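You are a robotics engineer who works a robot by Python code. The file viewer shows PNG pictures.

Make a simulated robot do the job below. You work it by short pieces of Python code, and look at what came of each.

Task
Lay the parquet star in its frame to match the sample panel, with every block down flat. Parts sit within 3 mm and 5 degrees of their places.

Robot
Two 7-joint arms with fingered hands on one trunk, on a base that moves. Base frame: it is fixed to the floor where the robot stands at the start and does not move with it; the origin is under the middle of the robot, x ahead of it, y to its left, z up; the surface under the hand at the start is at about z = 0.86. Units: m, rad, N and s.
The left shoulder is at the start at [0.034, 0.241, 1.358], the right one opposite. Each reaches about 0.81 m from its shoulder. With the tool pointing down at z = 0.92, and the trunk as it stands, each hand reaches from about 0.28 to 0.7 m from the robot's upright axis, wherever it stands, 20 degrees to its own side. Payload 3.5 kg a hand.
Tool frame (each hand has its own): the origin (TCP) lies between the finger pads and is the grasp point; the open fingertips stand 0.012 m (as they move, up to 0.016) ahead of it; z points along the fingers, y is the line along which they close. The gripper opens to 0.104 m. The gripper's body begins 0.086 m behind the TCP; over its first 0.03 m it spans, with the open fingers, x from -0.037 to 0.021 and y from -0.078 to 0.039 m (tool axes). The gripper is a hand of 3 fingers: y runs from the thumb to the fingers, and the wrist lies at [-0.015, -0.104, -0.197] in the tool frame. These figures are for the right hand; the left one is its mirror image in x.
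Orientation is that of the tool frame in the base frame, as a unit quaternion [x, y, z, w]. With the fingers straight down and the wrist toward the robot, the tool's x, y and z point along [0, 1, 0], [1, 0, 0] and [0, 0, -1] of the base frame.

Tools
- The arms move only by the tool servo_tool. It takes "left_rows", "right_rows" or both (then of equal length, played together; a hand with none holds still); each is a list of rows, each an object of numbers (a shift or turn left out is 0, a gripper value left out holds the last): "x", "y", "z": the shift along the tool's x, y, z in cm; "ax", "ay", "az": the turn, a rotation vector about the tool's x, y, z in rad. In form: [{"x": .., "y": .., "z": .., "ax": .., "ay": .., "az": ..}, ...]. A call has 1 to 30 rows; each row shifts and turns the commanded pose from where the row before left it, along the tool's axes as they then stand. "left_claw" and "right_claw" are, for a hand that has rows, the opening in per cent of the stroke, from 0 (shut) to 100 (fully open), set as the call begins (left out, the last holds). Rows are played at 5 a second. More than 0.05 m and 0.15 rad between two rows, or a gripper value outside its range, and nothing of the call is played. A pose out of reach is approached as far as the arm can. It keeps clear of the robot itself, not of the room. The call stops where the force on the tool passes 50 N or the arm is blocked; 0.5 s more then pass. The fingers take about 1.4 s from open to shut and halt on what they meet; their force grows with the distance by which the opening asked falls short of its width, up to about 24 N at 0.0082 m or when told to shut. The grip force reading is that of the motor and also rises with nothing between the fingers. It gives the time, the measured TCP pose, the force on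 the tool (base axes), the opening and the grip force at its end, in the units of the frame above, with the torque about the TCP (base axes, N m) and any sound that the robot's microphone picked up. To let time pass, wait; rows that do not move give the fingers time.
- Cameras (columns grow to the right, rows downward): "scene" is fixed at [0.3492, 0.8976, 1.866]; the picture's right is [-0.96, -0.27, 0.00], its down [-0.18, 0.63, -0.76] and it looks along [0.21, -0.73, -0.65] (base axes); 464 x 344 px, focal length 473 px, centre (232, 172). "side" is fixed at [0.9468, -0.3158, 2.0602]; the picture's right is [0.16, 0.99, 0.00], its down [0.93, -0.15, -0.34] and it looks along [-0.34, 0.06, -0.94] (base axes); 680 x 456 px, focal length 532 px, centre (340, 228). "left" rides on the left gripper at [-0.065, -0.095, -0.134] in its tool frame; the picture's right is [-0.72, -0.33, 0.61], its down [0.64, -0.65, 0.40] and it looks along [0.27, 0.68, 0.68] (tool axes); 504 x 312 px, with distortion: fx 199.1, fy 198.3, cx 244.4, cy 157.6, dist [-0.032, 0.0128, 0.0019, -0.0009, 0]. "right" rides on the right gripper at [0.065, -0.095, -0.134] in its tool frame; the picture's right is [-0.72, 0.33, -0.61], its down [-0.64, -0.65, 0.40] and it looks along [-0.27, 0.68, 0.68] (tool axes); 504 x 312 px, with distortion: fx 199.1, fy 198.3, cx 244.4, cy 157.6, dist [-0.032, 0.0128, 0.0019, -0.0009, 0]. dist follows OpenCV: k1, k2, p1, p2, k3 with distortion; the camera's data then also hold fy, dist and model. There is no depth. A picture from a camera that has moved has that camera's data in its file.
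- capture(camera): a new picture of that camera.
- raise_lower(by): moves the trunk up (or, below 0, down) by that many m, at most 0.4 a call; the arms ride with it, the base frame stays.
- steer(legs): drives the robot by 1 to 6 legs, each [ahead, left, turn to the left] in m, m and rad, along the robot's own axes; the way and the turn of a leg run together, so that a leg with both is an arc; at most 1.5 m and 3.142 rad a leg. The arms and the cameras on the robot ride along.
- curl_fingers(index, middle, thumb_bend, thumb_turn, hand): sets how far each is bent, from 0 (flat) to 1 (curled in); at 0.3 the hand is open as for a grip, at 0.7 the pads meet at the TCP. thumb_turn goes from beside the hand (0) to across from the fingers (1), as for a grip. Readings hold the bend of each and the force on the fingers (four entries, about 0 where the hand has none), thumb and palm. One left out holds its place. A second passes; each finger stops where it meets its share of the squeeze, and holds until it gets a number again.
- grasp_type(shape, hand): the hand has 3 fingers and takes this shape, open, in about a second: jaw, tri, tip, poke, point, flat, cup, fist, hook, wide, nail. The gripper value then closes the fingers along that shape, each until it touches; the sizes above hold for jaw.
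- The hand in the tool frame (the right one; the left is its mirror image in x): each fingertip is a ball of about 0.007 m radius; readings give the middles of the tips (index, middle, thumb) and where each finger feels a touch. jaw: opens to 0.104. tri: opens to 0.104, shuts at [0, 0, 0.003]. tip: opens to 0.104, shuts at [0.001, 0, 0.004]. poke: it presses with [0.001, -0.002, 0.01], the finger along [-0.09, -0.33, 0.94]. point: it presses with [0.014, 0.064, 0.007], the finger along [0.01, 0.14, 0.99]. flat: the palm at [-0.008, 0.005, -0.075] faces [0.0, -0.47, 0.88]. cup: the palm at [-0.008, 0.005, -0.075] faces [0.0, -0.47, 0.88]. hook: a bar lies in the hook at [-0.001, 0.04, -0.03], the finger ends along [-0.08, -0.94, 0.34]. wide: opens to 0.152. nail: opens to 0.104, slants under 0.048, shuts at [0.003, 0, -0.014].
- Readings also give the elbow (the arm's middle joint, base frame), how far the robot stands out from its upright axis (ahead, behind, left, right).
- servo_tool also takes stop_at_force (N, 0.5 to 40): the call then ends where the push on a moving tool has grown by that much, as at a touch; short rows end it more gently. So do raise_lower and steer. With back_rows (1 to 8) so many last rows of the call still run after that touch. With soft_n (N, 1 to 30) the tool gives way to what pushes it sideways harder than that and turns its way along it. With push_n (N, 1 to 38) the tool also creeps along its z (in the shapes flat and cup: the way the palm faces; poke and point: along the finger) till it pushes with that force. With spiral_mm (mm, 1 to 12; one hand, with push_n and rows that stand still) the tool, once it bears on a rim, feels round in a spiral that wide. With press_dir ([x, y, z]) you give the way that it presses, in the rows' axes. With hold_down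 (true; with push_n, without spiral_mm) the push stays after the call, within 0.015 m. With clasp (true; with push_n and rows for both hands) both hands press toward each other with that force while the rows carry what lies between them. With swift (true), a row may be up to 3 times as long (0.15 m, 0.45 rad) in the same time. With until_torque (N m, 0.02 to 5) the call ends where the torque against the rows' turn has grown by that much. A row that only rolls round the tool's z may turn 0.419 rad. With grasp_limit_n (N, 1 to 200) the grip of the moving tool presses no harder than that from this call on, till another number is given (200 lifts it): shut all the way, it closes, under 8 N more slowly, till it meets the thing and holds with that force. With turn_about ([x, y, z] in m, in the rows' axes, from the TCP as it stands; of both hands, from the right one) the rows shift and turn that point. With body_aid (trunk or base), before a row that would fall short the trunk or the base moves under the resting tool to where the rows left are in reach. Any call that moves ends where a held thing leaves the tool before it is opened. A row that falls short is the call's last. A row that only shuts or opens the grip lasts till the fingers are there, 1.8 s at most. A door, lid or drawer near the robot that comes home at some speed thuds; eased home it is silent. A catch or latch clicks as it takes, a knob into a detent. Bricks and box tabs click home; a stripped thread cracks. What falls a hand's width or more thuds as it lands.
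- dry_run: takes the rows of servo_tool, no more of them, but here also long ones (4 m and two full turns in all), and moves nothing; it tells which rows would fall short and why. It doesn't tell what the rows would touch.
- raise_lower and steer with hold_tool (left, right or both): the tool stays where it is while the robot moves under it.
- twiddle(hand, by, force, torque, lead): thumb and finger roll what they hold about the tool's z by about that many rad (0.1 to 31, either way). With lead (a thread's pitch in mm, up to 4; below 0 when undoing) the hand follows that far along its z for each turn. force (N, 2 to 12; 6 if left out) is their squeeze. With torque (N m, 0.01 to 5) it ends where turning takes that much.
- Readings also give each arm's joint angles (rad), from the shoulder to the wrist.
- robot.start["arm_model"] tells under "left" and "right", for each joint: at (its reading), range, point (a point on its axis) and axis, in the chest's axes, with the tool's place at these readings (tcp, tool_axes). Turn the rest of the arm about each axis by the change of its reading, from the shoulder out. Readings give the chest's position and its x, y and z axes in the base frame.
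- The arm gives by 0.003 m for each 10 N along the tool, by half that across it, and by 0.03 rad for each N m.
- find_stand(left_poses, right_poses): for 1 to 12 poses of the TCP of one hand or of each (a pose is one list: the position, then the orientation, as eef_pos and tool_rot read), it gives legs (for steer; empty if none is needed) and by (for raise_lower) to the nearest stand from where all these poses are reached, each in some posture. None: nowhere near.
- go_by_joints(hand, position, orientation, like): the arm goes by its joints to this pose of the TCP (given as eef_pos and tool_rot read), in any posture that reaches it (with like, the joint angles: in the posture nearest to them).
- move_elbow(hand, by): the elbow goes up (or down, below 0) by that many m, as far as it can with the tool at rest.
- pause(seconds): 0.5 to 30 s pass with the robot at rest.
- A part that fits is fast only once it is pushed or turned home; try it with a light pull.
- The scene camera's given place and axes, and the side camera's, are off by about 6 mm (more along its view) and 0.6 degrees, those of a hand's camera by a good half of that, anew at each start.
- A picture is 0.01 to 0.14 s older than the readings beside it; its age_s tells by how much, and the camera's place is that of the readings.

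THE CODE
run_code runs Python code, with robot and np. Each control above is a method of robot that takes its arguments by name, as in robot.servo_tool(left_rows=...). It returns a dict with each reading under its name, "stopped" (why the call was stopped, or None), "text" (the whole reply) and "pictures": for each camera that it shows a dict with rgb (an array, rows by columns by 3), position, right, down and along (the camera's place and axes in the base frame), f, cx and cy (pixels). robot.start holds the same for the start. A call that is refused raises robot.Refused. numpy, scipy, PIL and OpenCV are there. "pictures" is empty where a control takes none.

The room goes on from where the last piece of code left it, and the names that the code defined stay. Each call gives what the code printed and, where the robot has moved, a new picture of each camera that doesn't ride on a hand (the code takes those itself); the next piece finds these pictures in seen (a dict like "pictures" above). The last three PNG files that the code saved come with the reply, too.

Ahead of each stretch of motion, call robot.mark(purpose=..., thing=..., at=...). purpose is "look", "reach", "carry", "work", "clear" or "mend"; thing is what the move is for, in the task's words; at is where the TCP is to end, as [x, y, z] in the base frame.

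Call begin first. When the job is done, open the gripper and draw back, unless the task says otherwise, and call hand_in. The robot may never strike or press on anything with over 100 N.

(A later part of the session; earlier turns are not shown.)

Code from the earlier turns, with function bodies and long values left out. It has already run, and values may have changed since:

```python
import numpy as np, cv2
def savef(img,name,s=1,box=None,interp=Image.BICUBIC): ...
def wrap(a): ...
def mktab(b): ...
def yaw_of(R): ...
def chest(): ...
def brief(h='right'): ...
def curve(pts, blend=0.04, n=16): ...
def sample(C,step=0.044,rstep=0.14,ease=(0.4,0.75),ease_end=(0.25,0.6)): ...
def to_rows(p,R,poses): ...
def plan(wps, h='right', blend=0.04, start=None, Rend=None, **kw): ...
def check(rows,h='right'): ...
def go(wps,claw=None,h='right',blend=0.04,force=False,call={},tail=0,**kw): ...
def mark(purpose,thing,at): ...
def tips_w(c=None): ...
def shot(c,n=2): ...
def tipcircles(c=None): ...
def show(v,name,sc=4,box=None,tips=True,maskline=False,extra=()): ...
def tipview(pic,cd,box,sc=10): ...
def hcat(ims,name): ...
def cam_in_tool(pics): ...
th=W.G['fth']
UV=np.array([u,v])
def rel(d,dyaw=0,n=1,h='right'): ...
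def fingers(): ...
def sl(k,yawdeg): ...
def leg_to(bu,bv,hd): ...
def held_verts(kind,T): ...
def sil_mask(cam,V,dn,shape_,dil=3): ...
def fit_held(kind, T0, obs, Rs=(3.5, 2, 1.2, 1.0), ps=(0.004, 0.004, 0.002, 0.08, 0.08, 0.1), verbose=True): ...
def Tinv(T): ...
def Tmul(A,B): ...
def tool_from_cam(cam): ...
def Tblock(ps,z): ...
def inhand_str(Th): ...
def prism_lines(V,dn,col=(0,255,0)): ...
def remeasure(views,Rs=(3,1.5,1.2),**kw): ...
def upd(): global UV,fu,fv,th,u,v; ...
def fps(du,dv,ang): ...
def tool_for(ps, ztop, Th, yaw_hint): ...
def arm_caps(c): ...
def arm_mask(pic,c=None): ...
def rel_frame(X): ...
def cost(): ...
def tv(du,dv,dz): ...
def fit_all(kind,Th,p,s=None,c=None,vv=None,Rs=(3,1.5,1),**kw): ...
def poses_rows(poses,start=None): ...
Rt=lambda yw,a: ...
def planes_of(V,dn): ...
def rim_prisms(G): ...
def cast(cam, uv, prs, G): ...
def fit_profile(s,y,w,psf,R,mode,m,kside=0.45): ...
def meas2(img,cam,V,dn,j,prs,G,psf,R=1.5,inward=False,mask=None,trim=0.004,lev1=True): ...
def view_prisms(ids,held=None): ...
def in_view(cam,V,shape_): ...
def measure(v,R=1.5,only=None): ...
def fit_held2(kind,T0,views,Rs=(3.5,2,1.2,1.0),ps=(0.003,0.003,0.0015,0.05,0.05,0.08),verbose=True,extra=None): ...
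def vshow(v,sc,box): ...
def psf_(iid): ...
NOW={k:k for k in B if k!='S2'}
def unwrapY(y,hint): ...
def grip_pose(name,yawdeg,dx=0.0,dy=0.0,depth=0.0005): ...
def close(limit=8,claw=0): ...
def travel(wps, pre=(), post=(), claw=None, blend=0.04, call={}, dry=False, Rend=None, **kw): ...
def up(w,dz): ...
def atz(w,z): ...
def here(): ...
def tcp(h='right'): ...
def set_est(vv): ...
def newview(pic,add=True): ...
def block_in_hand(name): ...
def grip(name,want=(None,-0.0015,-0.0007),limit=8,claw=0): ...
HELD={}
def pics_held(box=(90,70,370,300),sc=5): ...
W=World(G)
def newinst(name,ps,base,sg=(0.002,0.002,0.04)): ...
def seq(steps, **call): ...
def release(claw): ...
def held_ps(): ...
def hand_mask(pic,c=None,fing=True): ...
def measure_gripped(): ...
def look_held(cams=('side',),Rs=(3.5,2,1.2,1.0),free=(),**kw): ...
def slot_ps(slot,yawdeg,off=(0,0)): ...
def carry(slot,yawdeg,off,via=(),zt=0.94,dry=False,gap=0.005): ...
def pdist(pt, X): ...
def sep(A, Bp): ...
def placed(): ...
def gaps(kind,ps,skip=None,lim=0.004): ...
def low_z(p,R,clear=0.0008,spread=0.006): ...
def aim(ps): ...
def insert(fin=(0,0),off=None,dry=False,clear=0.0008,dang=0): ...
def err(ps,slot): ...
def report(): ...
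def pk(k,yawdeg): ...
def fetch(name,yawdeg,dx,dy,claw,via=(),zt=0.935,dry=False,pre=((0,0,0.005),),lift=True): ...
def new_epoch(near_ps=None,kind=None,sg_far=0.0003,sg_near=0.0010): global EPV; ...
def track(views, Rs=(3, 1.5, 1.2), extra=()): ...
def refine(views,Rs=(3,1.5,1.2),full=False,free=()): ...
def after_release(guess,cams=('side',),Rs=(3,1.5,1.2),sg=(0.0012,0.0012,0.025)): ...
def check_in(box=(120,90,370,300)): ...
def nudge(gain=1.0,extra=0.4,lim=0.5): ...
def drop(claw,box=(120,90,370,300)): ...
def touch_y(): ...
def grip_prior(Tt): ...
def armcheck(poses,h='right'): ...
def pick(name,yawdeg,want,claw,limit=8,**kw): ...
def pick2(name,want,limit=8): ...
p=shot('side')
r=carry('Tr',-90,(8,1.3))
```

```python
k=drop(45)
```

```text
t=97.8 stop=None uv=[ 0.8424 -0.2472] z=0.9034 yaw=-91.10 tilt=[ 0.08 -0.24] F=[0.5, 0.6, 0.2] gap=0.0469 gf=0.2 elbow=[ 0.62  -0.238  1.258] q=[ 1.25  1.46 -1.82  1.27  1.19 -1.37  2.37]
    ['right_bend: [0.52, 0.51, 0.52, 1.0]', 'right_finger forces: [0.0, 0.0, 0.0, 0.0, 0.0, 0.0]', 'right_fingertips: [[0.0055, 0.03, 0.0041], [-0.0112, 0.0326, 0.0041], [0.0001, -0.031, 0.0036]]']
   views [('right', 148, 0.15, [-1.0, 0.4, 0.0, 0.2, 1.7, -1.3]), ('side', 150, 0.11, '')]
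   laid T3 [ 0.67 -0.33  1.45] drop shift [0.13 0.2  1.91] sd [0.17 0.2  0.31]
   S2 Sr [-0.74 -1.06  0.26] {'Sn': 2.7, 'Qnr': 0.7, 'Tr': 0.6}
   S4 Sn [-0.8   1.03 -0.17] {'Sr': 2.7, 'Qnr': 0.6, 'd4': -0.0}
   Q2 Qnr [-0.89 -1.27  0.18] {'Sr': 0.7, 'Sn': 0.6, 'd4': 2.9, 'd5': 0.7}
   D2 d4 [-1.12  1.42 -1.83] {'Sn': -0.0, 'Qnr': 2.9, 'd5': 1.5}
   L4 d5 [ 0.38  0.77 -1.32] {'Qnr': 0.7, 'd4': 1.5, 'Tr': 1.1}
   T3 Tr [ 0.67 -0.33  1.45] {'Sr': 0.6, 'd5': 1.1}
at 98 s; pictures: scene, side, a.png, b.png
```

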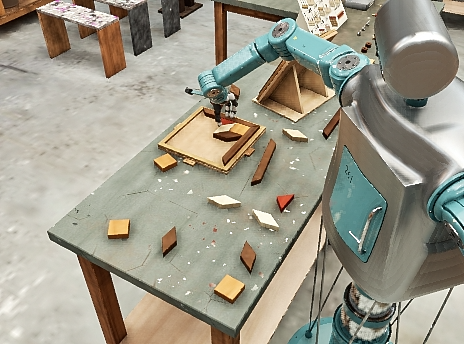

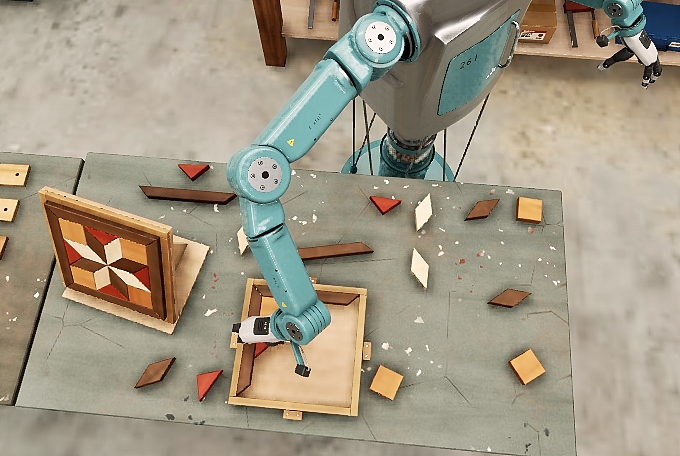

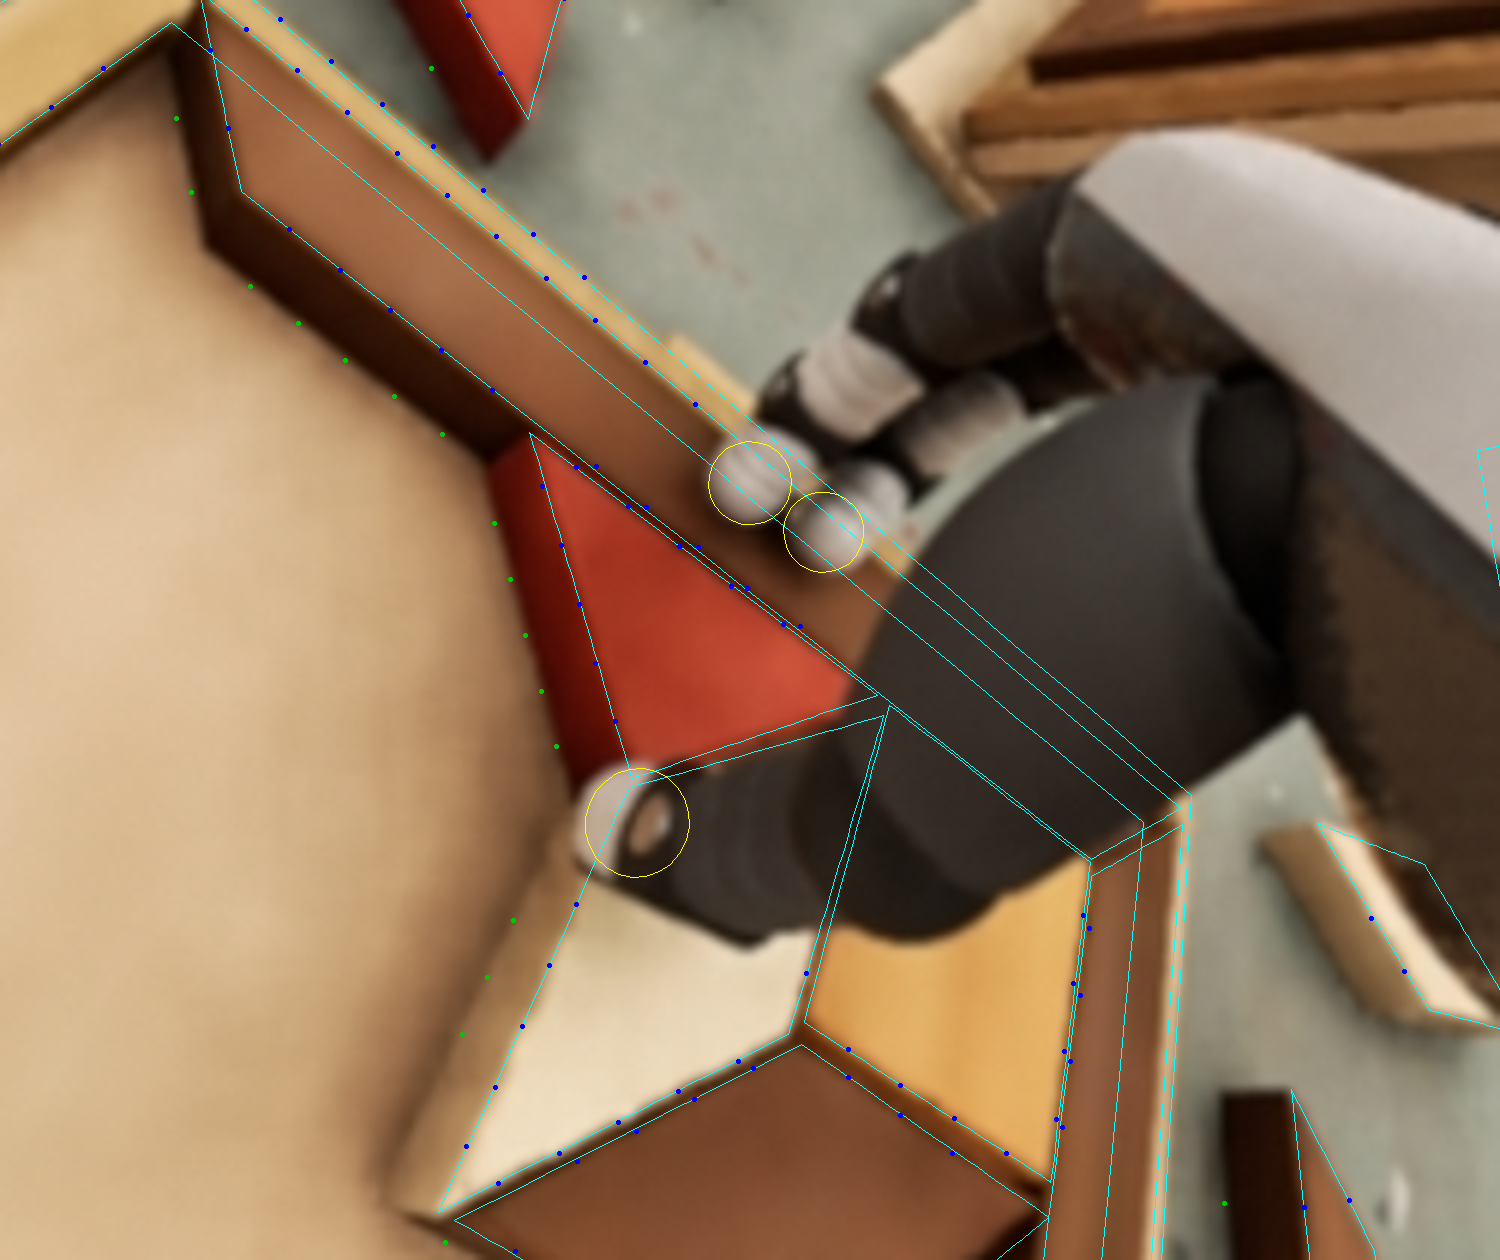

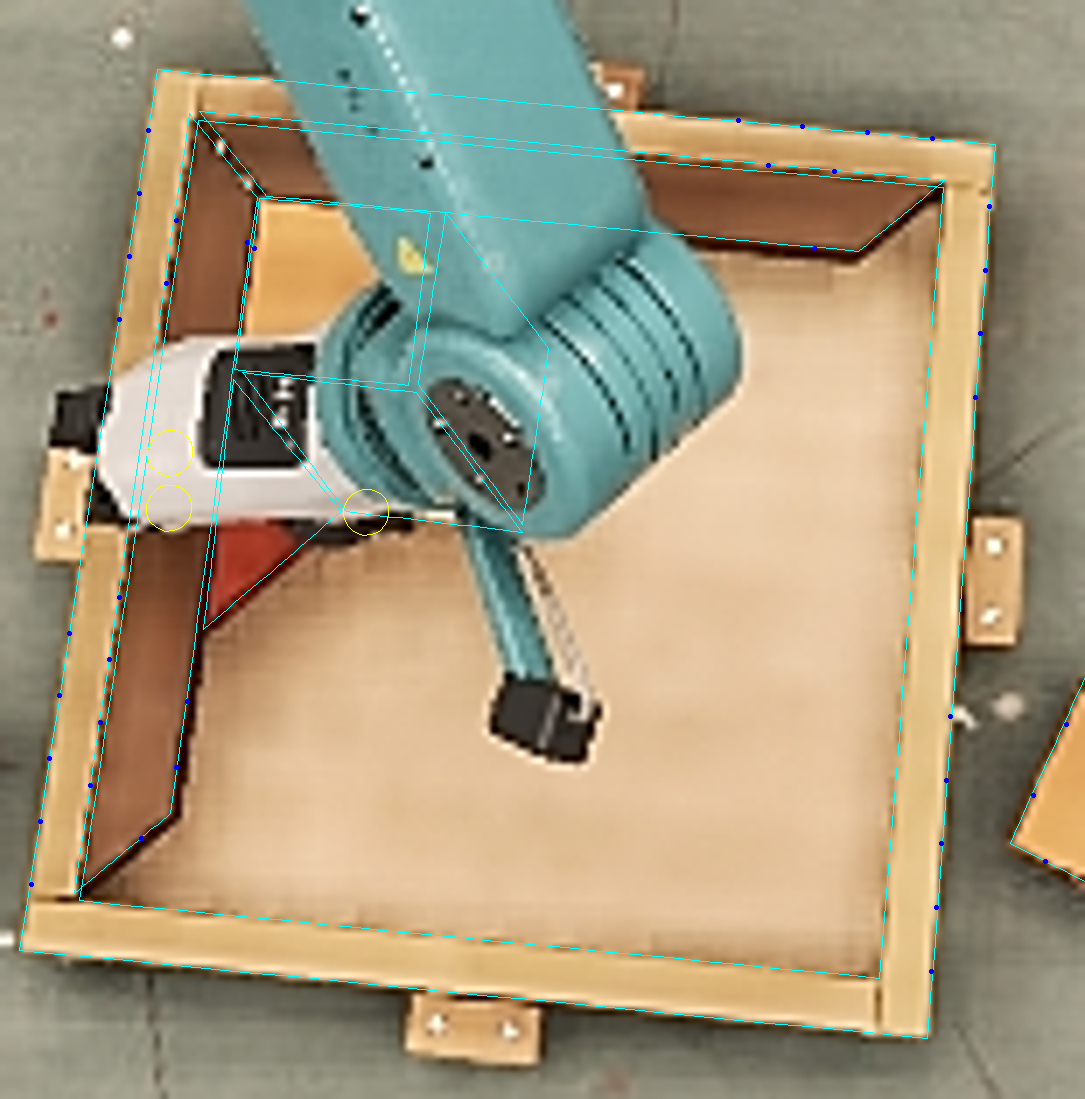

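```python
fetch('D3',-6,-0.003,0.0015,53,dry=True)
import dis
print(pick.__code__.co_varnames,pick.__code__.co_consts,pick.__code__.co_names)
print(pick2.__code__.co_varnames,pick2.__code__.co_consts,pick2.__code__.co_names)
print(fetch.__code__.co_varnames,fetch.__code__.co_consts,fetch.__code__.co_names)
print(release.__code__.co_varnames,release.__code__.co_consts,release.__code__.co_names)
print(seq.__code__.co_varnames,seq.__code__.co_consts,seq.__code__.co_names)
```

```text
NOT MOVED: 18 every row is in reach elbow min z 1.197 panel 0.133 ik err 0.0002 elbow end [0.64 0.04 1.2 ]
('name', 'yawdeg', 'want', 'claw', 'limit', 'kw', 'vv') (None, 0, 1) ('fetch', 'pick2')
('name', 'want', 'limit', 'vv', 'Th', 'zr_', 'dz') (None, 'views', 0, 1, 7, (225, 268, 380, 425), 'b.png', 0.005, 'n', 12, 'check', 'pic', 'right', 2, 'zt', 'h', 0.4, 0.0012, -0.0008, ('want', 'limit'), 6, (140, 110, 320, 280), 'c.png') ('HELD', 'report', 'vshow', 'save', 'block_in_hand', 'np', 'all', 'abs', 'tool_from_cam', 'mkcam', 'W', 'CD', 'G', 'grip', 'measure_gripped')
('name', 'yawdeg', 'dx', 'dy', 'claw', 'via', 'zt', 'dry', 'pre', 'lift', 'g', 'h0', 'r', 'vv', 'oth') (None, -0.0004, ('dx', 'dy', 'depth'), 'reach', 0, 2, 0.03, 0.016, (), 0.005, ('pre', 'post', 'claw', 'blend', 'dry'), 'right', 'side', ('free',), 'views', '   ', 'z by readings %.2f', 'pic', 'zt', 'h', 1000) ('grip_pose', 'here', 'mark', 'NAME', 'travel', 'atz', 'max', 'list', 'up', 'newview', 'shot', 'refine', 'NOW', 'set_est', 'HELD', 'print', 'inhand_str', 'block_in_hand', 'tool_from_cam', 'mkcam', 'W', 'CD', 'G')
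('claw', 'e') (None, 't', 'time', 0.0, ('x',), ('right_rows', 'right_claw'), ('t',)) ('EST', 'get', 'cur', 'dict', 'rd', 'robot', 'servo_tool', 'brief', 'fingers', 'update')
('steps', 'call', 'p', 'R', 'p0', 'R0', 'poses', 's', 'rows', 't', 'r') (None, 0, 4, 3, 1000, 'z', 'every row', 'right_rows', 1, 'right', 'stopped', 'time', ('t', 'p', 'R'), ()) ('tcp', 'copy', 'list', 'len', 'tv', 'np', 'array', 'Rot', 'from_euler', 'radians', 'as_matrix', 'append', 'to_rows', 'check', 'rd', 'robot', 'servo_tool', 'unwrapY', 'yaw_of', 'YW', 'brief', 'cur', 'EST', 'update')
at 98 s; pictures: scene, side
```

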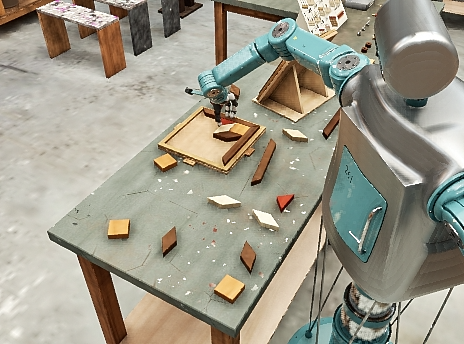

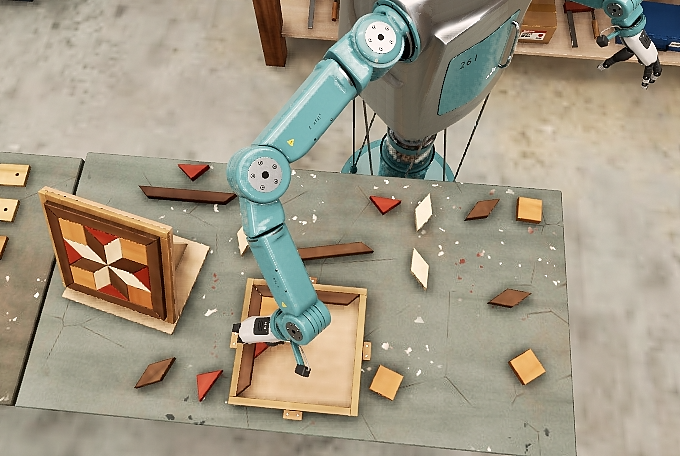

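```python
pick('D3',-6,(0.003,-0.0015),53)
for off in [(5,4),(4,4),(5,3),(6,4)]:
    print(off,gaps('D',slot_ps('d6',0,off),lim=0.01))
print('fin',gaps('D',slot_ps('d6',0,(0,0))))
carry('d6',0,(5,3),dry=True)
```

```text
t=101.9 stop=None uv=[0.6963 0.2923] z=0.8812 yaw=-5.47 tilt=[0. 0.] F=[0.1, -0.8, -0.5] gap=0.0538 gf=0.0 elbow=[0.642 0.041 1.205] q=[ 1.38  0.48 -1.89  1.49  0.76 -1.44  2.16]
   rows 18 miss mm [-0.01  1.55  0.93] yaw deg 0.08
   views [('right', 27, 0.2, [0.0, 0.4, -0.1, -1.2, 0.1, 0.3]), ('side', 182, 0.11, '')]
    in hand mm [1.63 0.17 1.46] tilt(x,y) [ 0.05 -0.02] ang -66.54 z by readings 1.58
   S2 Sr [-0.77 -1.05  0.28] {'Sn': 2.6, 'Qnr': 0.8, 'Tr': 1.1}
   S4 Sn [-0.68  1.03 -0.19] {'Sr': 2.6, 'Qnr': 0.3, 'd4': -0.1}
   Q2 Qnr [-0.96 -1.14  0.26] {'Sr': 0.8, 'Sn': 0.3, 'd4': 2.8, 'd5': 0.6, 'Tr': 2.7}
   D2 d4 [-1.16  1.49 -1.79] {'Sn': -0.1, 'Qnr': 2.8, 'd5': 1.4}
   L4 d5 [ 0.26  0.94 -1.25] {'Qnr': 0.6, 'd4': 1.4, 'Tr': 1.0}
   T3 Tr [ 0.22 -0.16  0.99] {'Sr': 1.1, 'Qnr': 2.7, 'd5': 1.0}
   before in hand mm [1.63 0.17 1.46] tilt(x,y) [ 0.05 -0.02] ang -66.54 fix [-1.4  1.7  2.3]
t=104.0 stop=None uv=[0.6959 0.2888] z=0.8793 yaw=-5.47 tilt=[0. 0.] F=[-0.4, -0.2, 0.0] gap=0.0351 gf=8.3 elbow=[0.639 0.039 1.205] q=[ 1.37  0.49 -1.89  1.49  0.75 -1.44  2.16]
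   > right_touch: [[0.0057, 0.0189, 0.0038], [-0.0117, 0.0188, 0.0029], [-0.0006, -0.0207, 0.0029]]
    ['right_bend: [0.57, 0.57, 0.56, 1.0]', 'right_finger forces: [4.9, 2.2, 0.0, 0.0, 7.1, 0.0]', 'right_fingertips: [[0.0056, 0.0223, 0.0048], [-0.011, 0.0233, 0.003], [-0.0004, -0.0258, 0.0028]]', 'right_touch: [[0.0057, 0.0189, 0.0038], [-0.0117, 0.0188, 0.0029], [-0.0006, -0.0207, 0.0029]]']
   views [('right', 23, 0.29, [0.1, -0.2, 0.3, -0.3, -0.2, 1.0]), ('side', 181, 0.11, '')]
   gripped in hand mm [ 3.5  -0.02 -0.89] tilt(x,y) [0.02 0.01] ang -66.07
(5, 4) {'Sr': 5.6, 'd4': 6.4, 'd5': 4.2, 'Tr': 6.3}
(4, 4) {'Sr': 5.6, 'd4': 5.4, 'd5': 3.2, 'Tr': 5.6}
(5, 3) {'Sr': 4.6, 'd4': 6.4, 'd5': 4.2, 'Tr': 5.6}
(6, 4) {'Sr': 5.6, 'd4': 7.4, 'd5': 5.2, 'Tr': 7.0}
fin {'Sr': 1.7, 'd4': 1.4, 'd5': -0.8, 'Tr': -0.0}
NOT MOVED: 17 every row is in reach elbow min z 1.207 panel 0.102 ik err 0.0001 elbow end [ 0.55 -0.31  1.28]
at 104 s; pictures: scene, side, b.png, c.png
```

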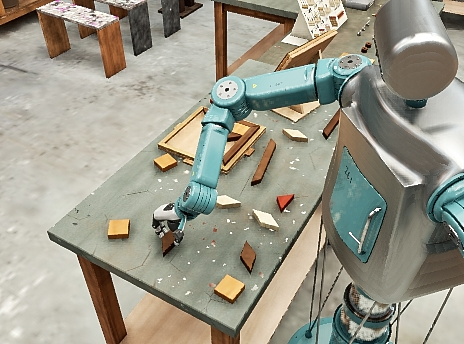

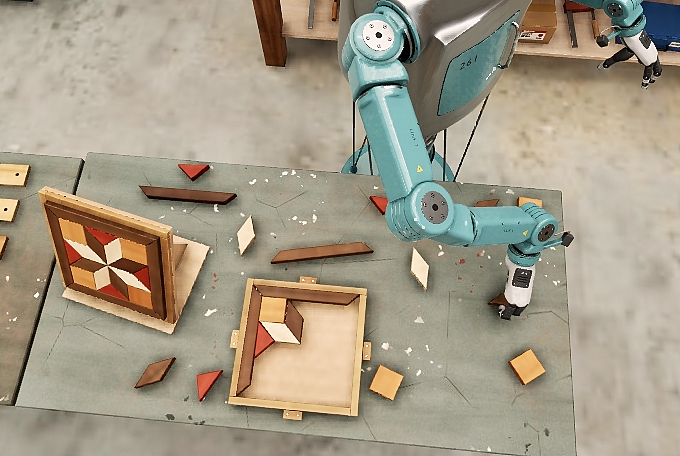

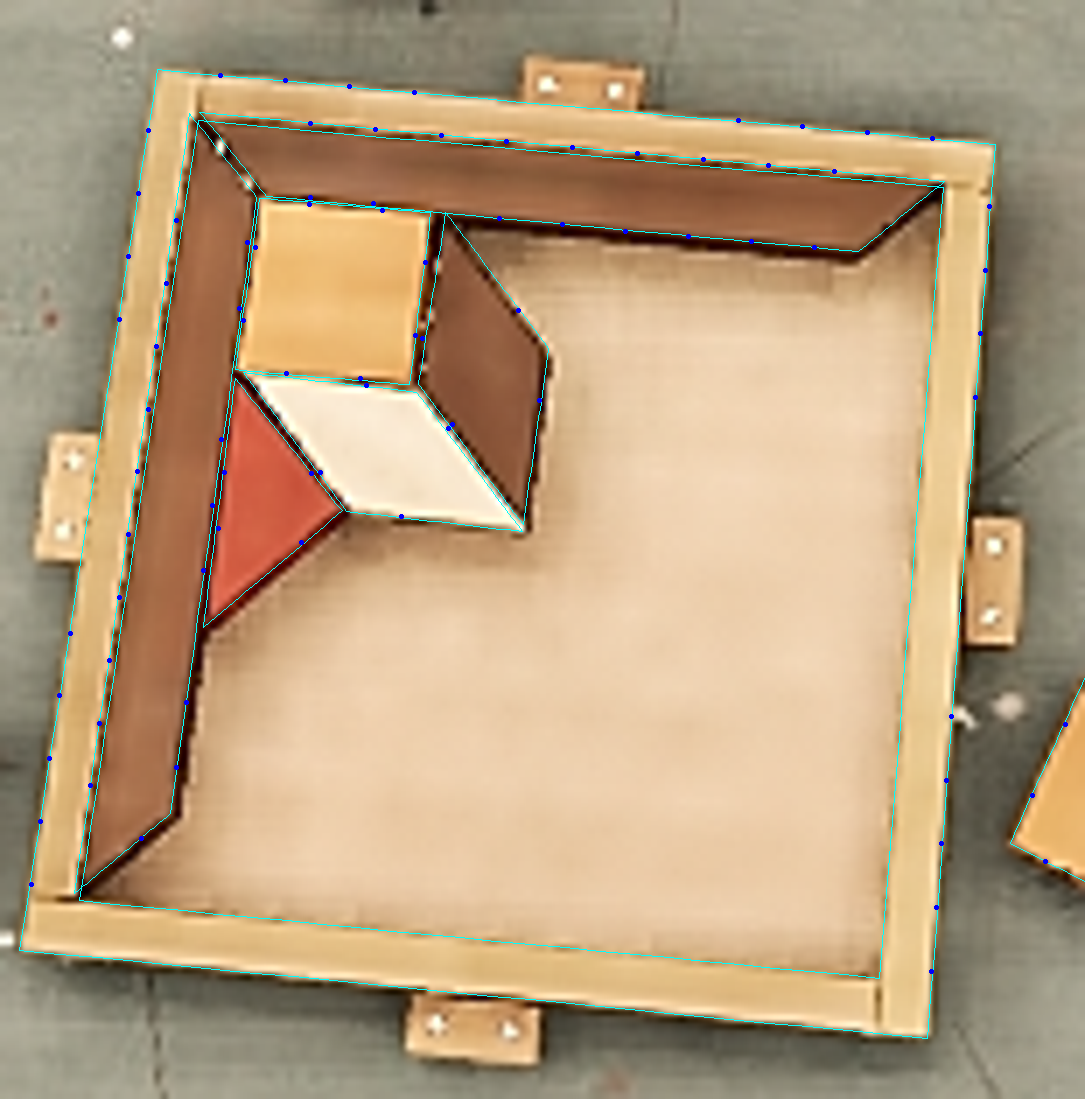

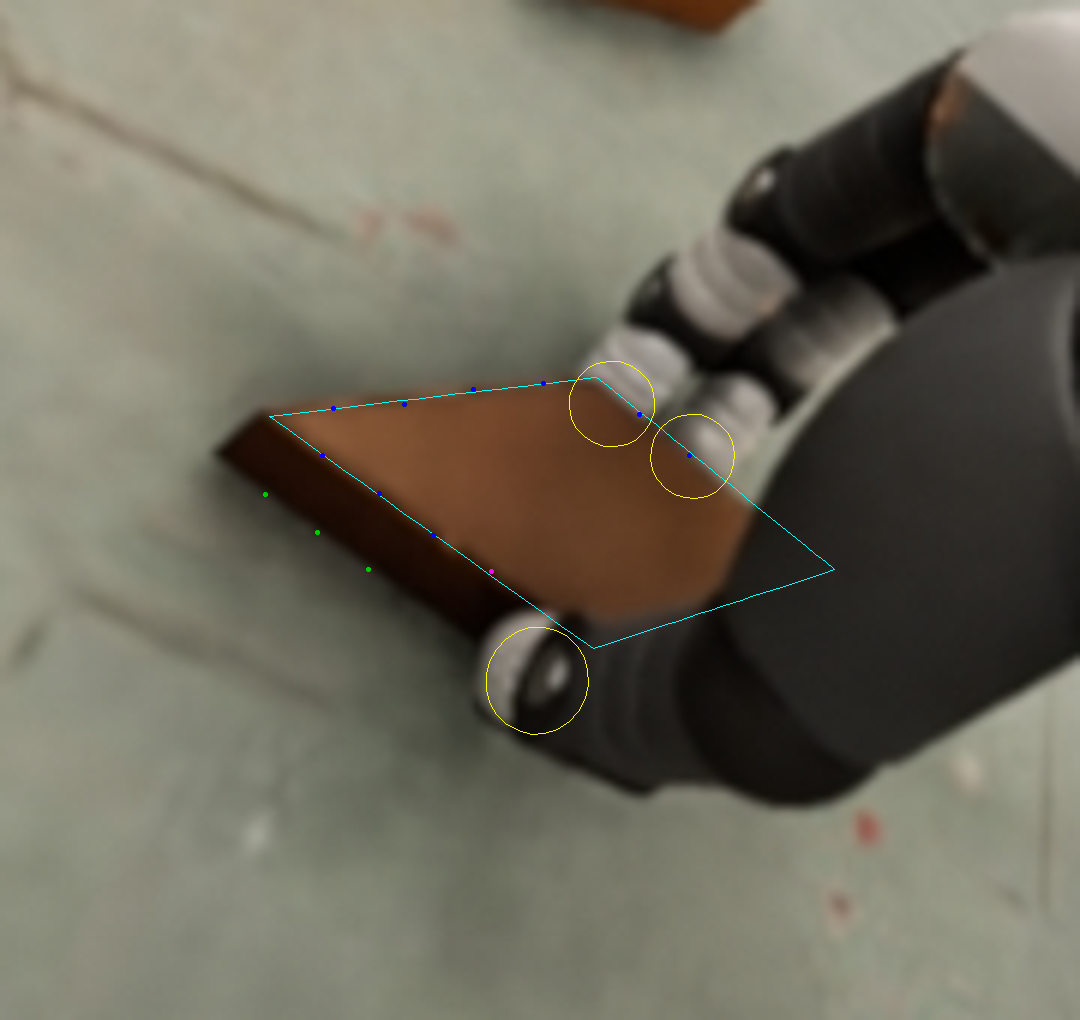

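```python
r=carry('d6',0,(4.5,2))
if r is not None:
    T=look_held(); pics_held((120,90,370,300),5); insert(fin=(0.1,0.0),dry=True)
```

```text
t=107.7 stop=None uv=[ 0.8672 -0.218 ] z=0.9136 yaw=-1.62 tilt=[-0.07  0.09] F=[-0.2, -0.8, -0.5] gap=0.0348 gf=8.0 elbow=[ 0.553 -0.308  1.28 ] q=[ 1.41  1.78 -2.02  1.53  0.89 -0.44  1.15]
   > right_touch: [[0.0048, 0.0195, 0.0037], [-0.0105, 0.0186, 0.0031], [0.0005, -0.0196, 0.0034]]
   rows 17 miss mm [ 0.18 -0.79 -0.35] yaw deg -0.19
    ['right_bend: [0.57, 0.57, 0.55, 1.0]', 'right_finger forces: [5.2, 1.9, 0.0, 0.0, 7.1, 0.0]', 'right_fingertips: [[0.0056, 0.0223, 0.0048], [-0.011, 0.0233, 0.003], [0.0005, -0.026, 0.0027]]', 'right_touch: [[0.0048, 0.0195, 0.0037], [-0.0105, 0.0186, 0.0031], [0.0005, -0.0196, 0.0034]]']
   views [('right', 140, 0.14, [1.1, -1.8, -0.7, -1.7, -1.8, -1.7])]
   held n [14] mad 0.50 sd [0.27 0.21 0.44] [0.89 0.51 0.47]
   hand only  in hand mm [ 5.07 -0.21 -1.24] tilt(x,y) [0.7  2.27] ang -67.56
   held n [14, 2] mad 0.48 sd [0.24 0.2  0.4 ] [0.84 0.49 0.45]
   all        in hand mm [ 5.07 -0.29 -1.34] tilt(x,y) [0.61 2.24] ang -67.57
   bottom corners (frame mm) [[42.6, -92.2], [44.2, -36.9], [6.2, 3.4], [4.6, -52.0]] over floor [23.8 23.1 24.3 25. ]
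   fix [-0.23 -1.43] yaw 1.67 down -10.8 slide [-4.4 -2. ] gaps on entry {'Sr': 3.6} at the end {'Sr': 1.6, 'd4': 1.7, 'd5': -0.1, 'Tr': -0.2}
at 108 s; pictures: scene, side, a.png, b.png
```

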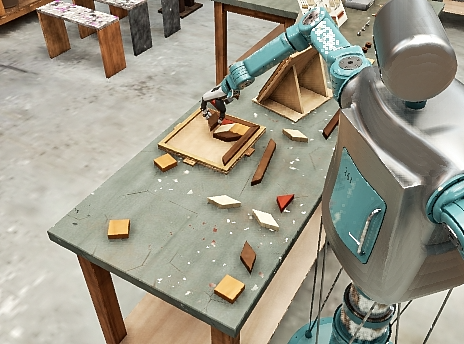

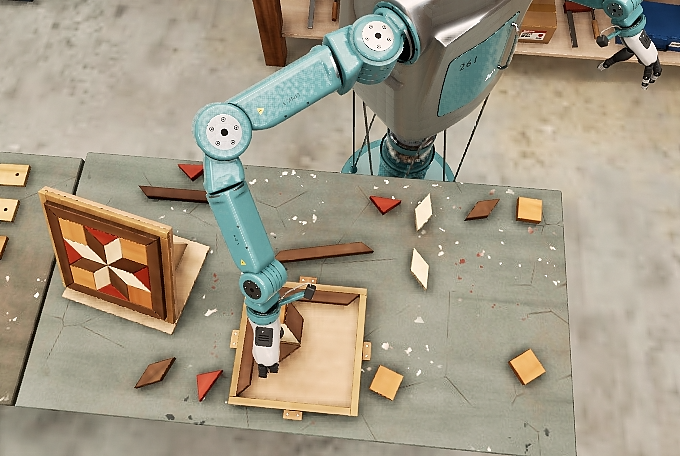

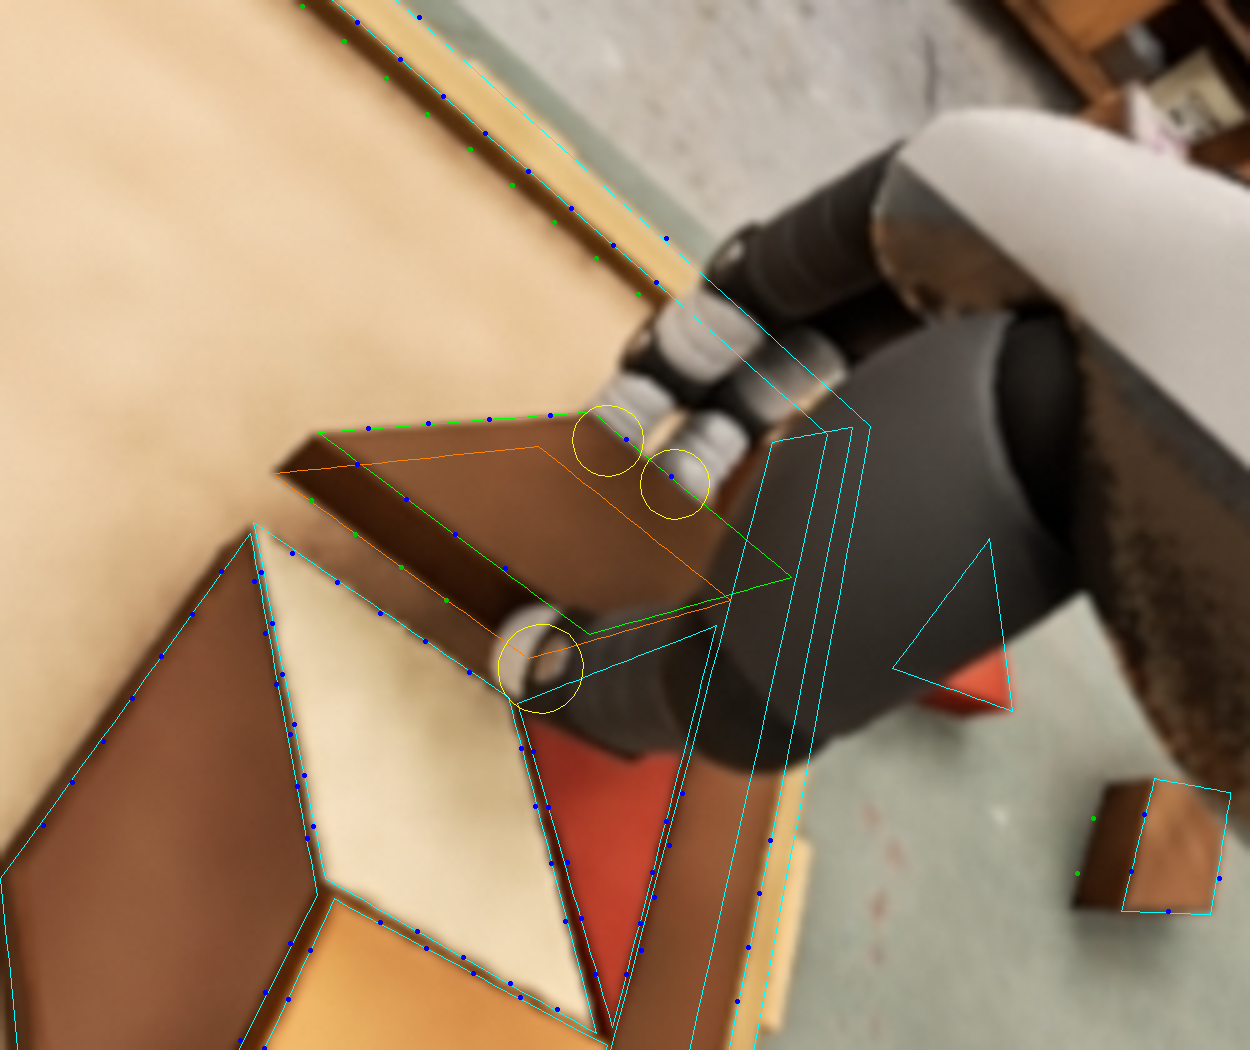

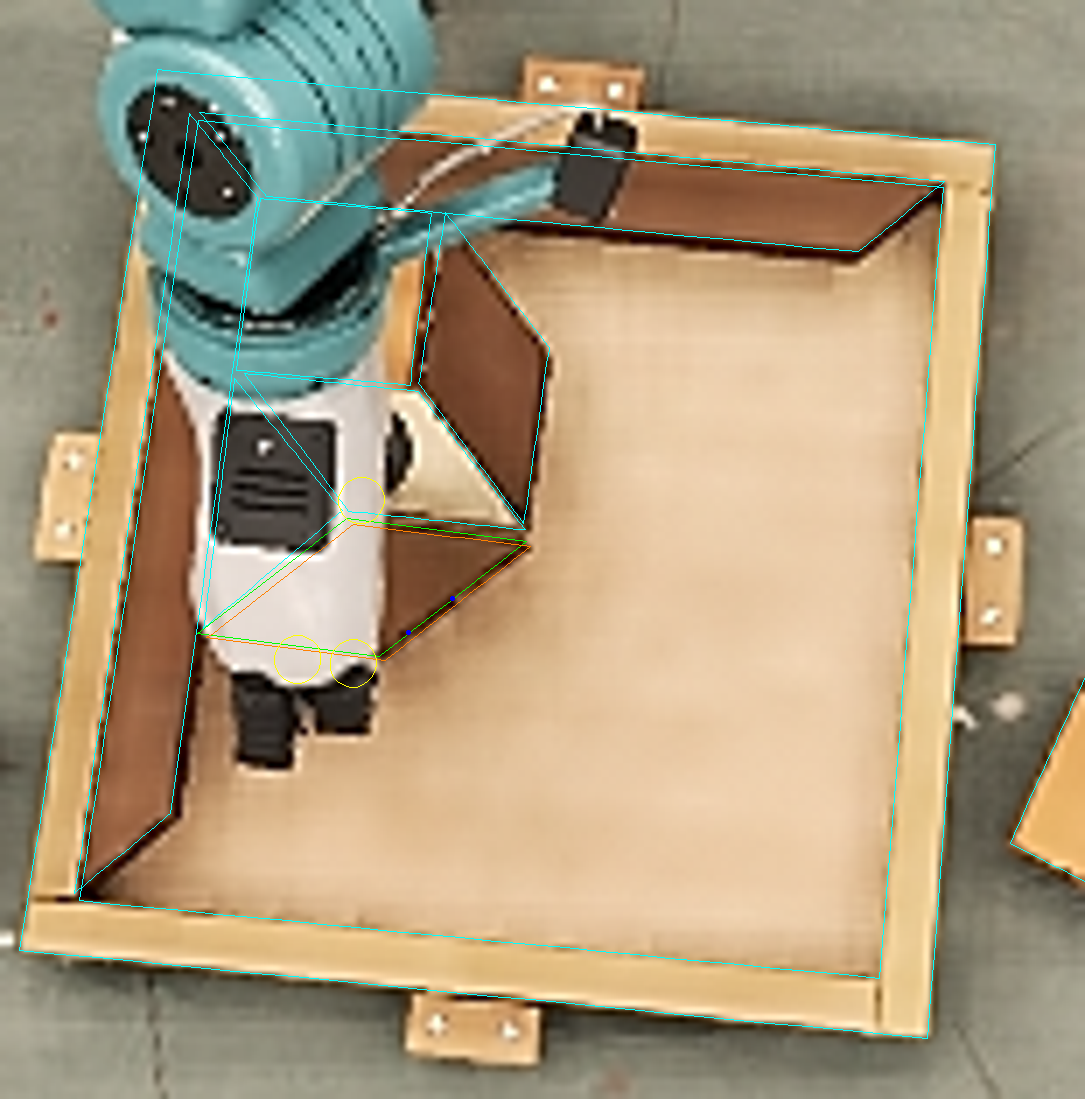

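```python
insert(fin=(0.3,0.0)); g0=check_in(); report()
```

```text
fix [-0.23 -1.43] yaw 1.67 down -10.8 slide [-4.2 -2. ] gaps on entry {'Sr': 3.6} at the end {'Sr': 1.6, 'd4': 1.9, 'd5': 0.1, 'Tr': -0.0}
t=109.3 stop=stopped in row 5 (right hand): the force on the tool changed by as much as was asked; the commanded pose now lies on the row's line, as far along as the tool got uv=[ 0.8668 -0.2175] z=0.9034 yaw=0.10 tilt=[-0.07  0.09] F=[-1.2, 0.3, 0.7] gap=0.0364 gf=7.5 elbow=[ 0.558 -0.3    1.279] q=[ 1.4   1.76 -2.05  1.5   0.88 -0.38  1.16]
   > right_touch: [[0.0058, 0.0182, 0.0034], [-0.011, 0.018, 0.0026], [0.0011, -0.0226, 0.0029]]
   > stopped in row 5 (right hand): the force on the tool changed by as much as was asked; the commanded pose now lies on the row's line, as far along as the tool got
    ['right_bend: [0.58, 0.58, 0.54, 1.0]', 'right_finger forces: [5.1, 1.8, 0.0, 0.0, 7.8, 0.0]', 'right_fingertips: [[0.0056, 0.0223, 0.0048], [-0.011, 0.0233, 0.003], [0.0, -0.027, 0.0015]]', 'right_touch: [[0.0058, 0.0182, 0.0034], [-0.011, 0.018, 0.0026], [0.0011, -0.0226, 0.0029]]']
   views [('right', 142, 0.12, [0.7, -0.8, 0.4, -0.5, -0.8, -2.2])]
   held n [13] mad 0.52 sd [0.26 0.22 0.46] [0.91 0.52 0.48]
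   hand only  in hand mm [ 5.23 -1.15 -1.32] tilt(x,y) [-0.57  3.25] ang -66.07
   held n [12, 2] mad 0.69 sd [0.24 0.22 0.43] [0.88 0.51 0.46]
   all        in hand mm [ 5.25 -1.3  -1.39] tilt(x,y) [-0.99  3.43] ang -66.06
   bottom corners (frame mm) [[42.9, -90.9], [41.3, -35.5], [1.1, 2.5], [2.7, -52.9]] over floor [10.9 11.8 14.9 14. ]
   now [2.77 3.48 1.59] wanted [0.3 0.  0. ] {'d4': 3.4, 'd5': 1.4}
   S2 Sr [-0.82 -0.76  0.18] {'Sn': 2.2, 'Qnr': 0.7, 'Tr': 0.7}
   S4 Sn [-0.64  1.03 -0.2 ] {'Sr': 2.2, 'Qnr': 0.4, 'd4': -0.3}
   Q2 Qnr [-0.9  -0.8   0.25] {'Sr': 0.7, 'Sn': 0.4, 'd4': 2.5, 'd5': 0.9, 'Tr': 2.6}
   D2 d4 [-1.5   1.38 -1.15] {'Sn': -0.3, 'Qnr': 2.5, 'd5': 0.9}
   L4 d5 [ 0.05  1.61 -0.58] {'Qnr': 0.9, 'd4': 0.9, 'Tr': 1.8}
   T3 Tr [ 0.19 -0.29  0.84] {'Sr': 0.7, 'Qnr': 2.6, 'd5': 1.8}
at 109 s; pictures: scene, side, a.png, b.png
```

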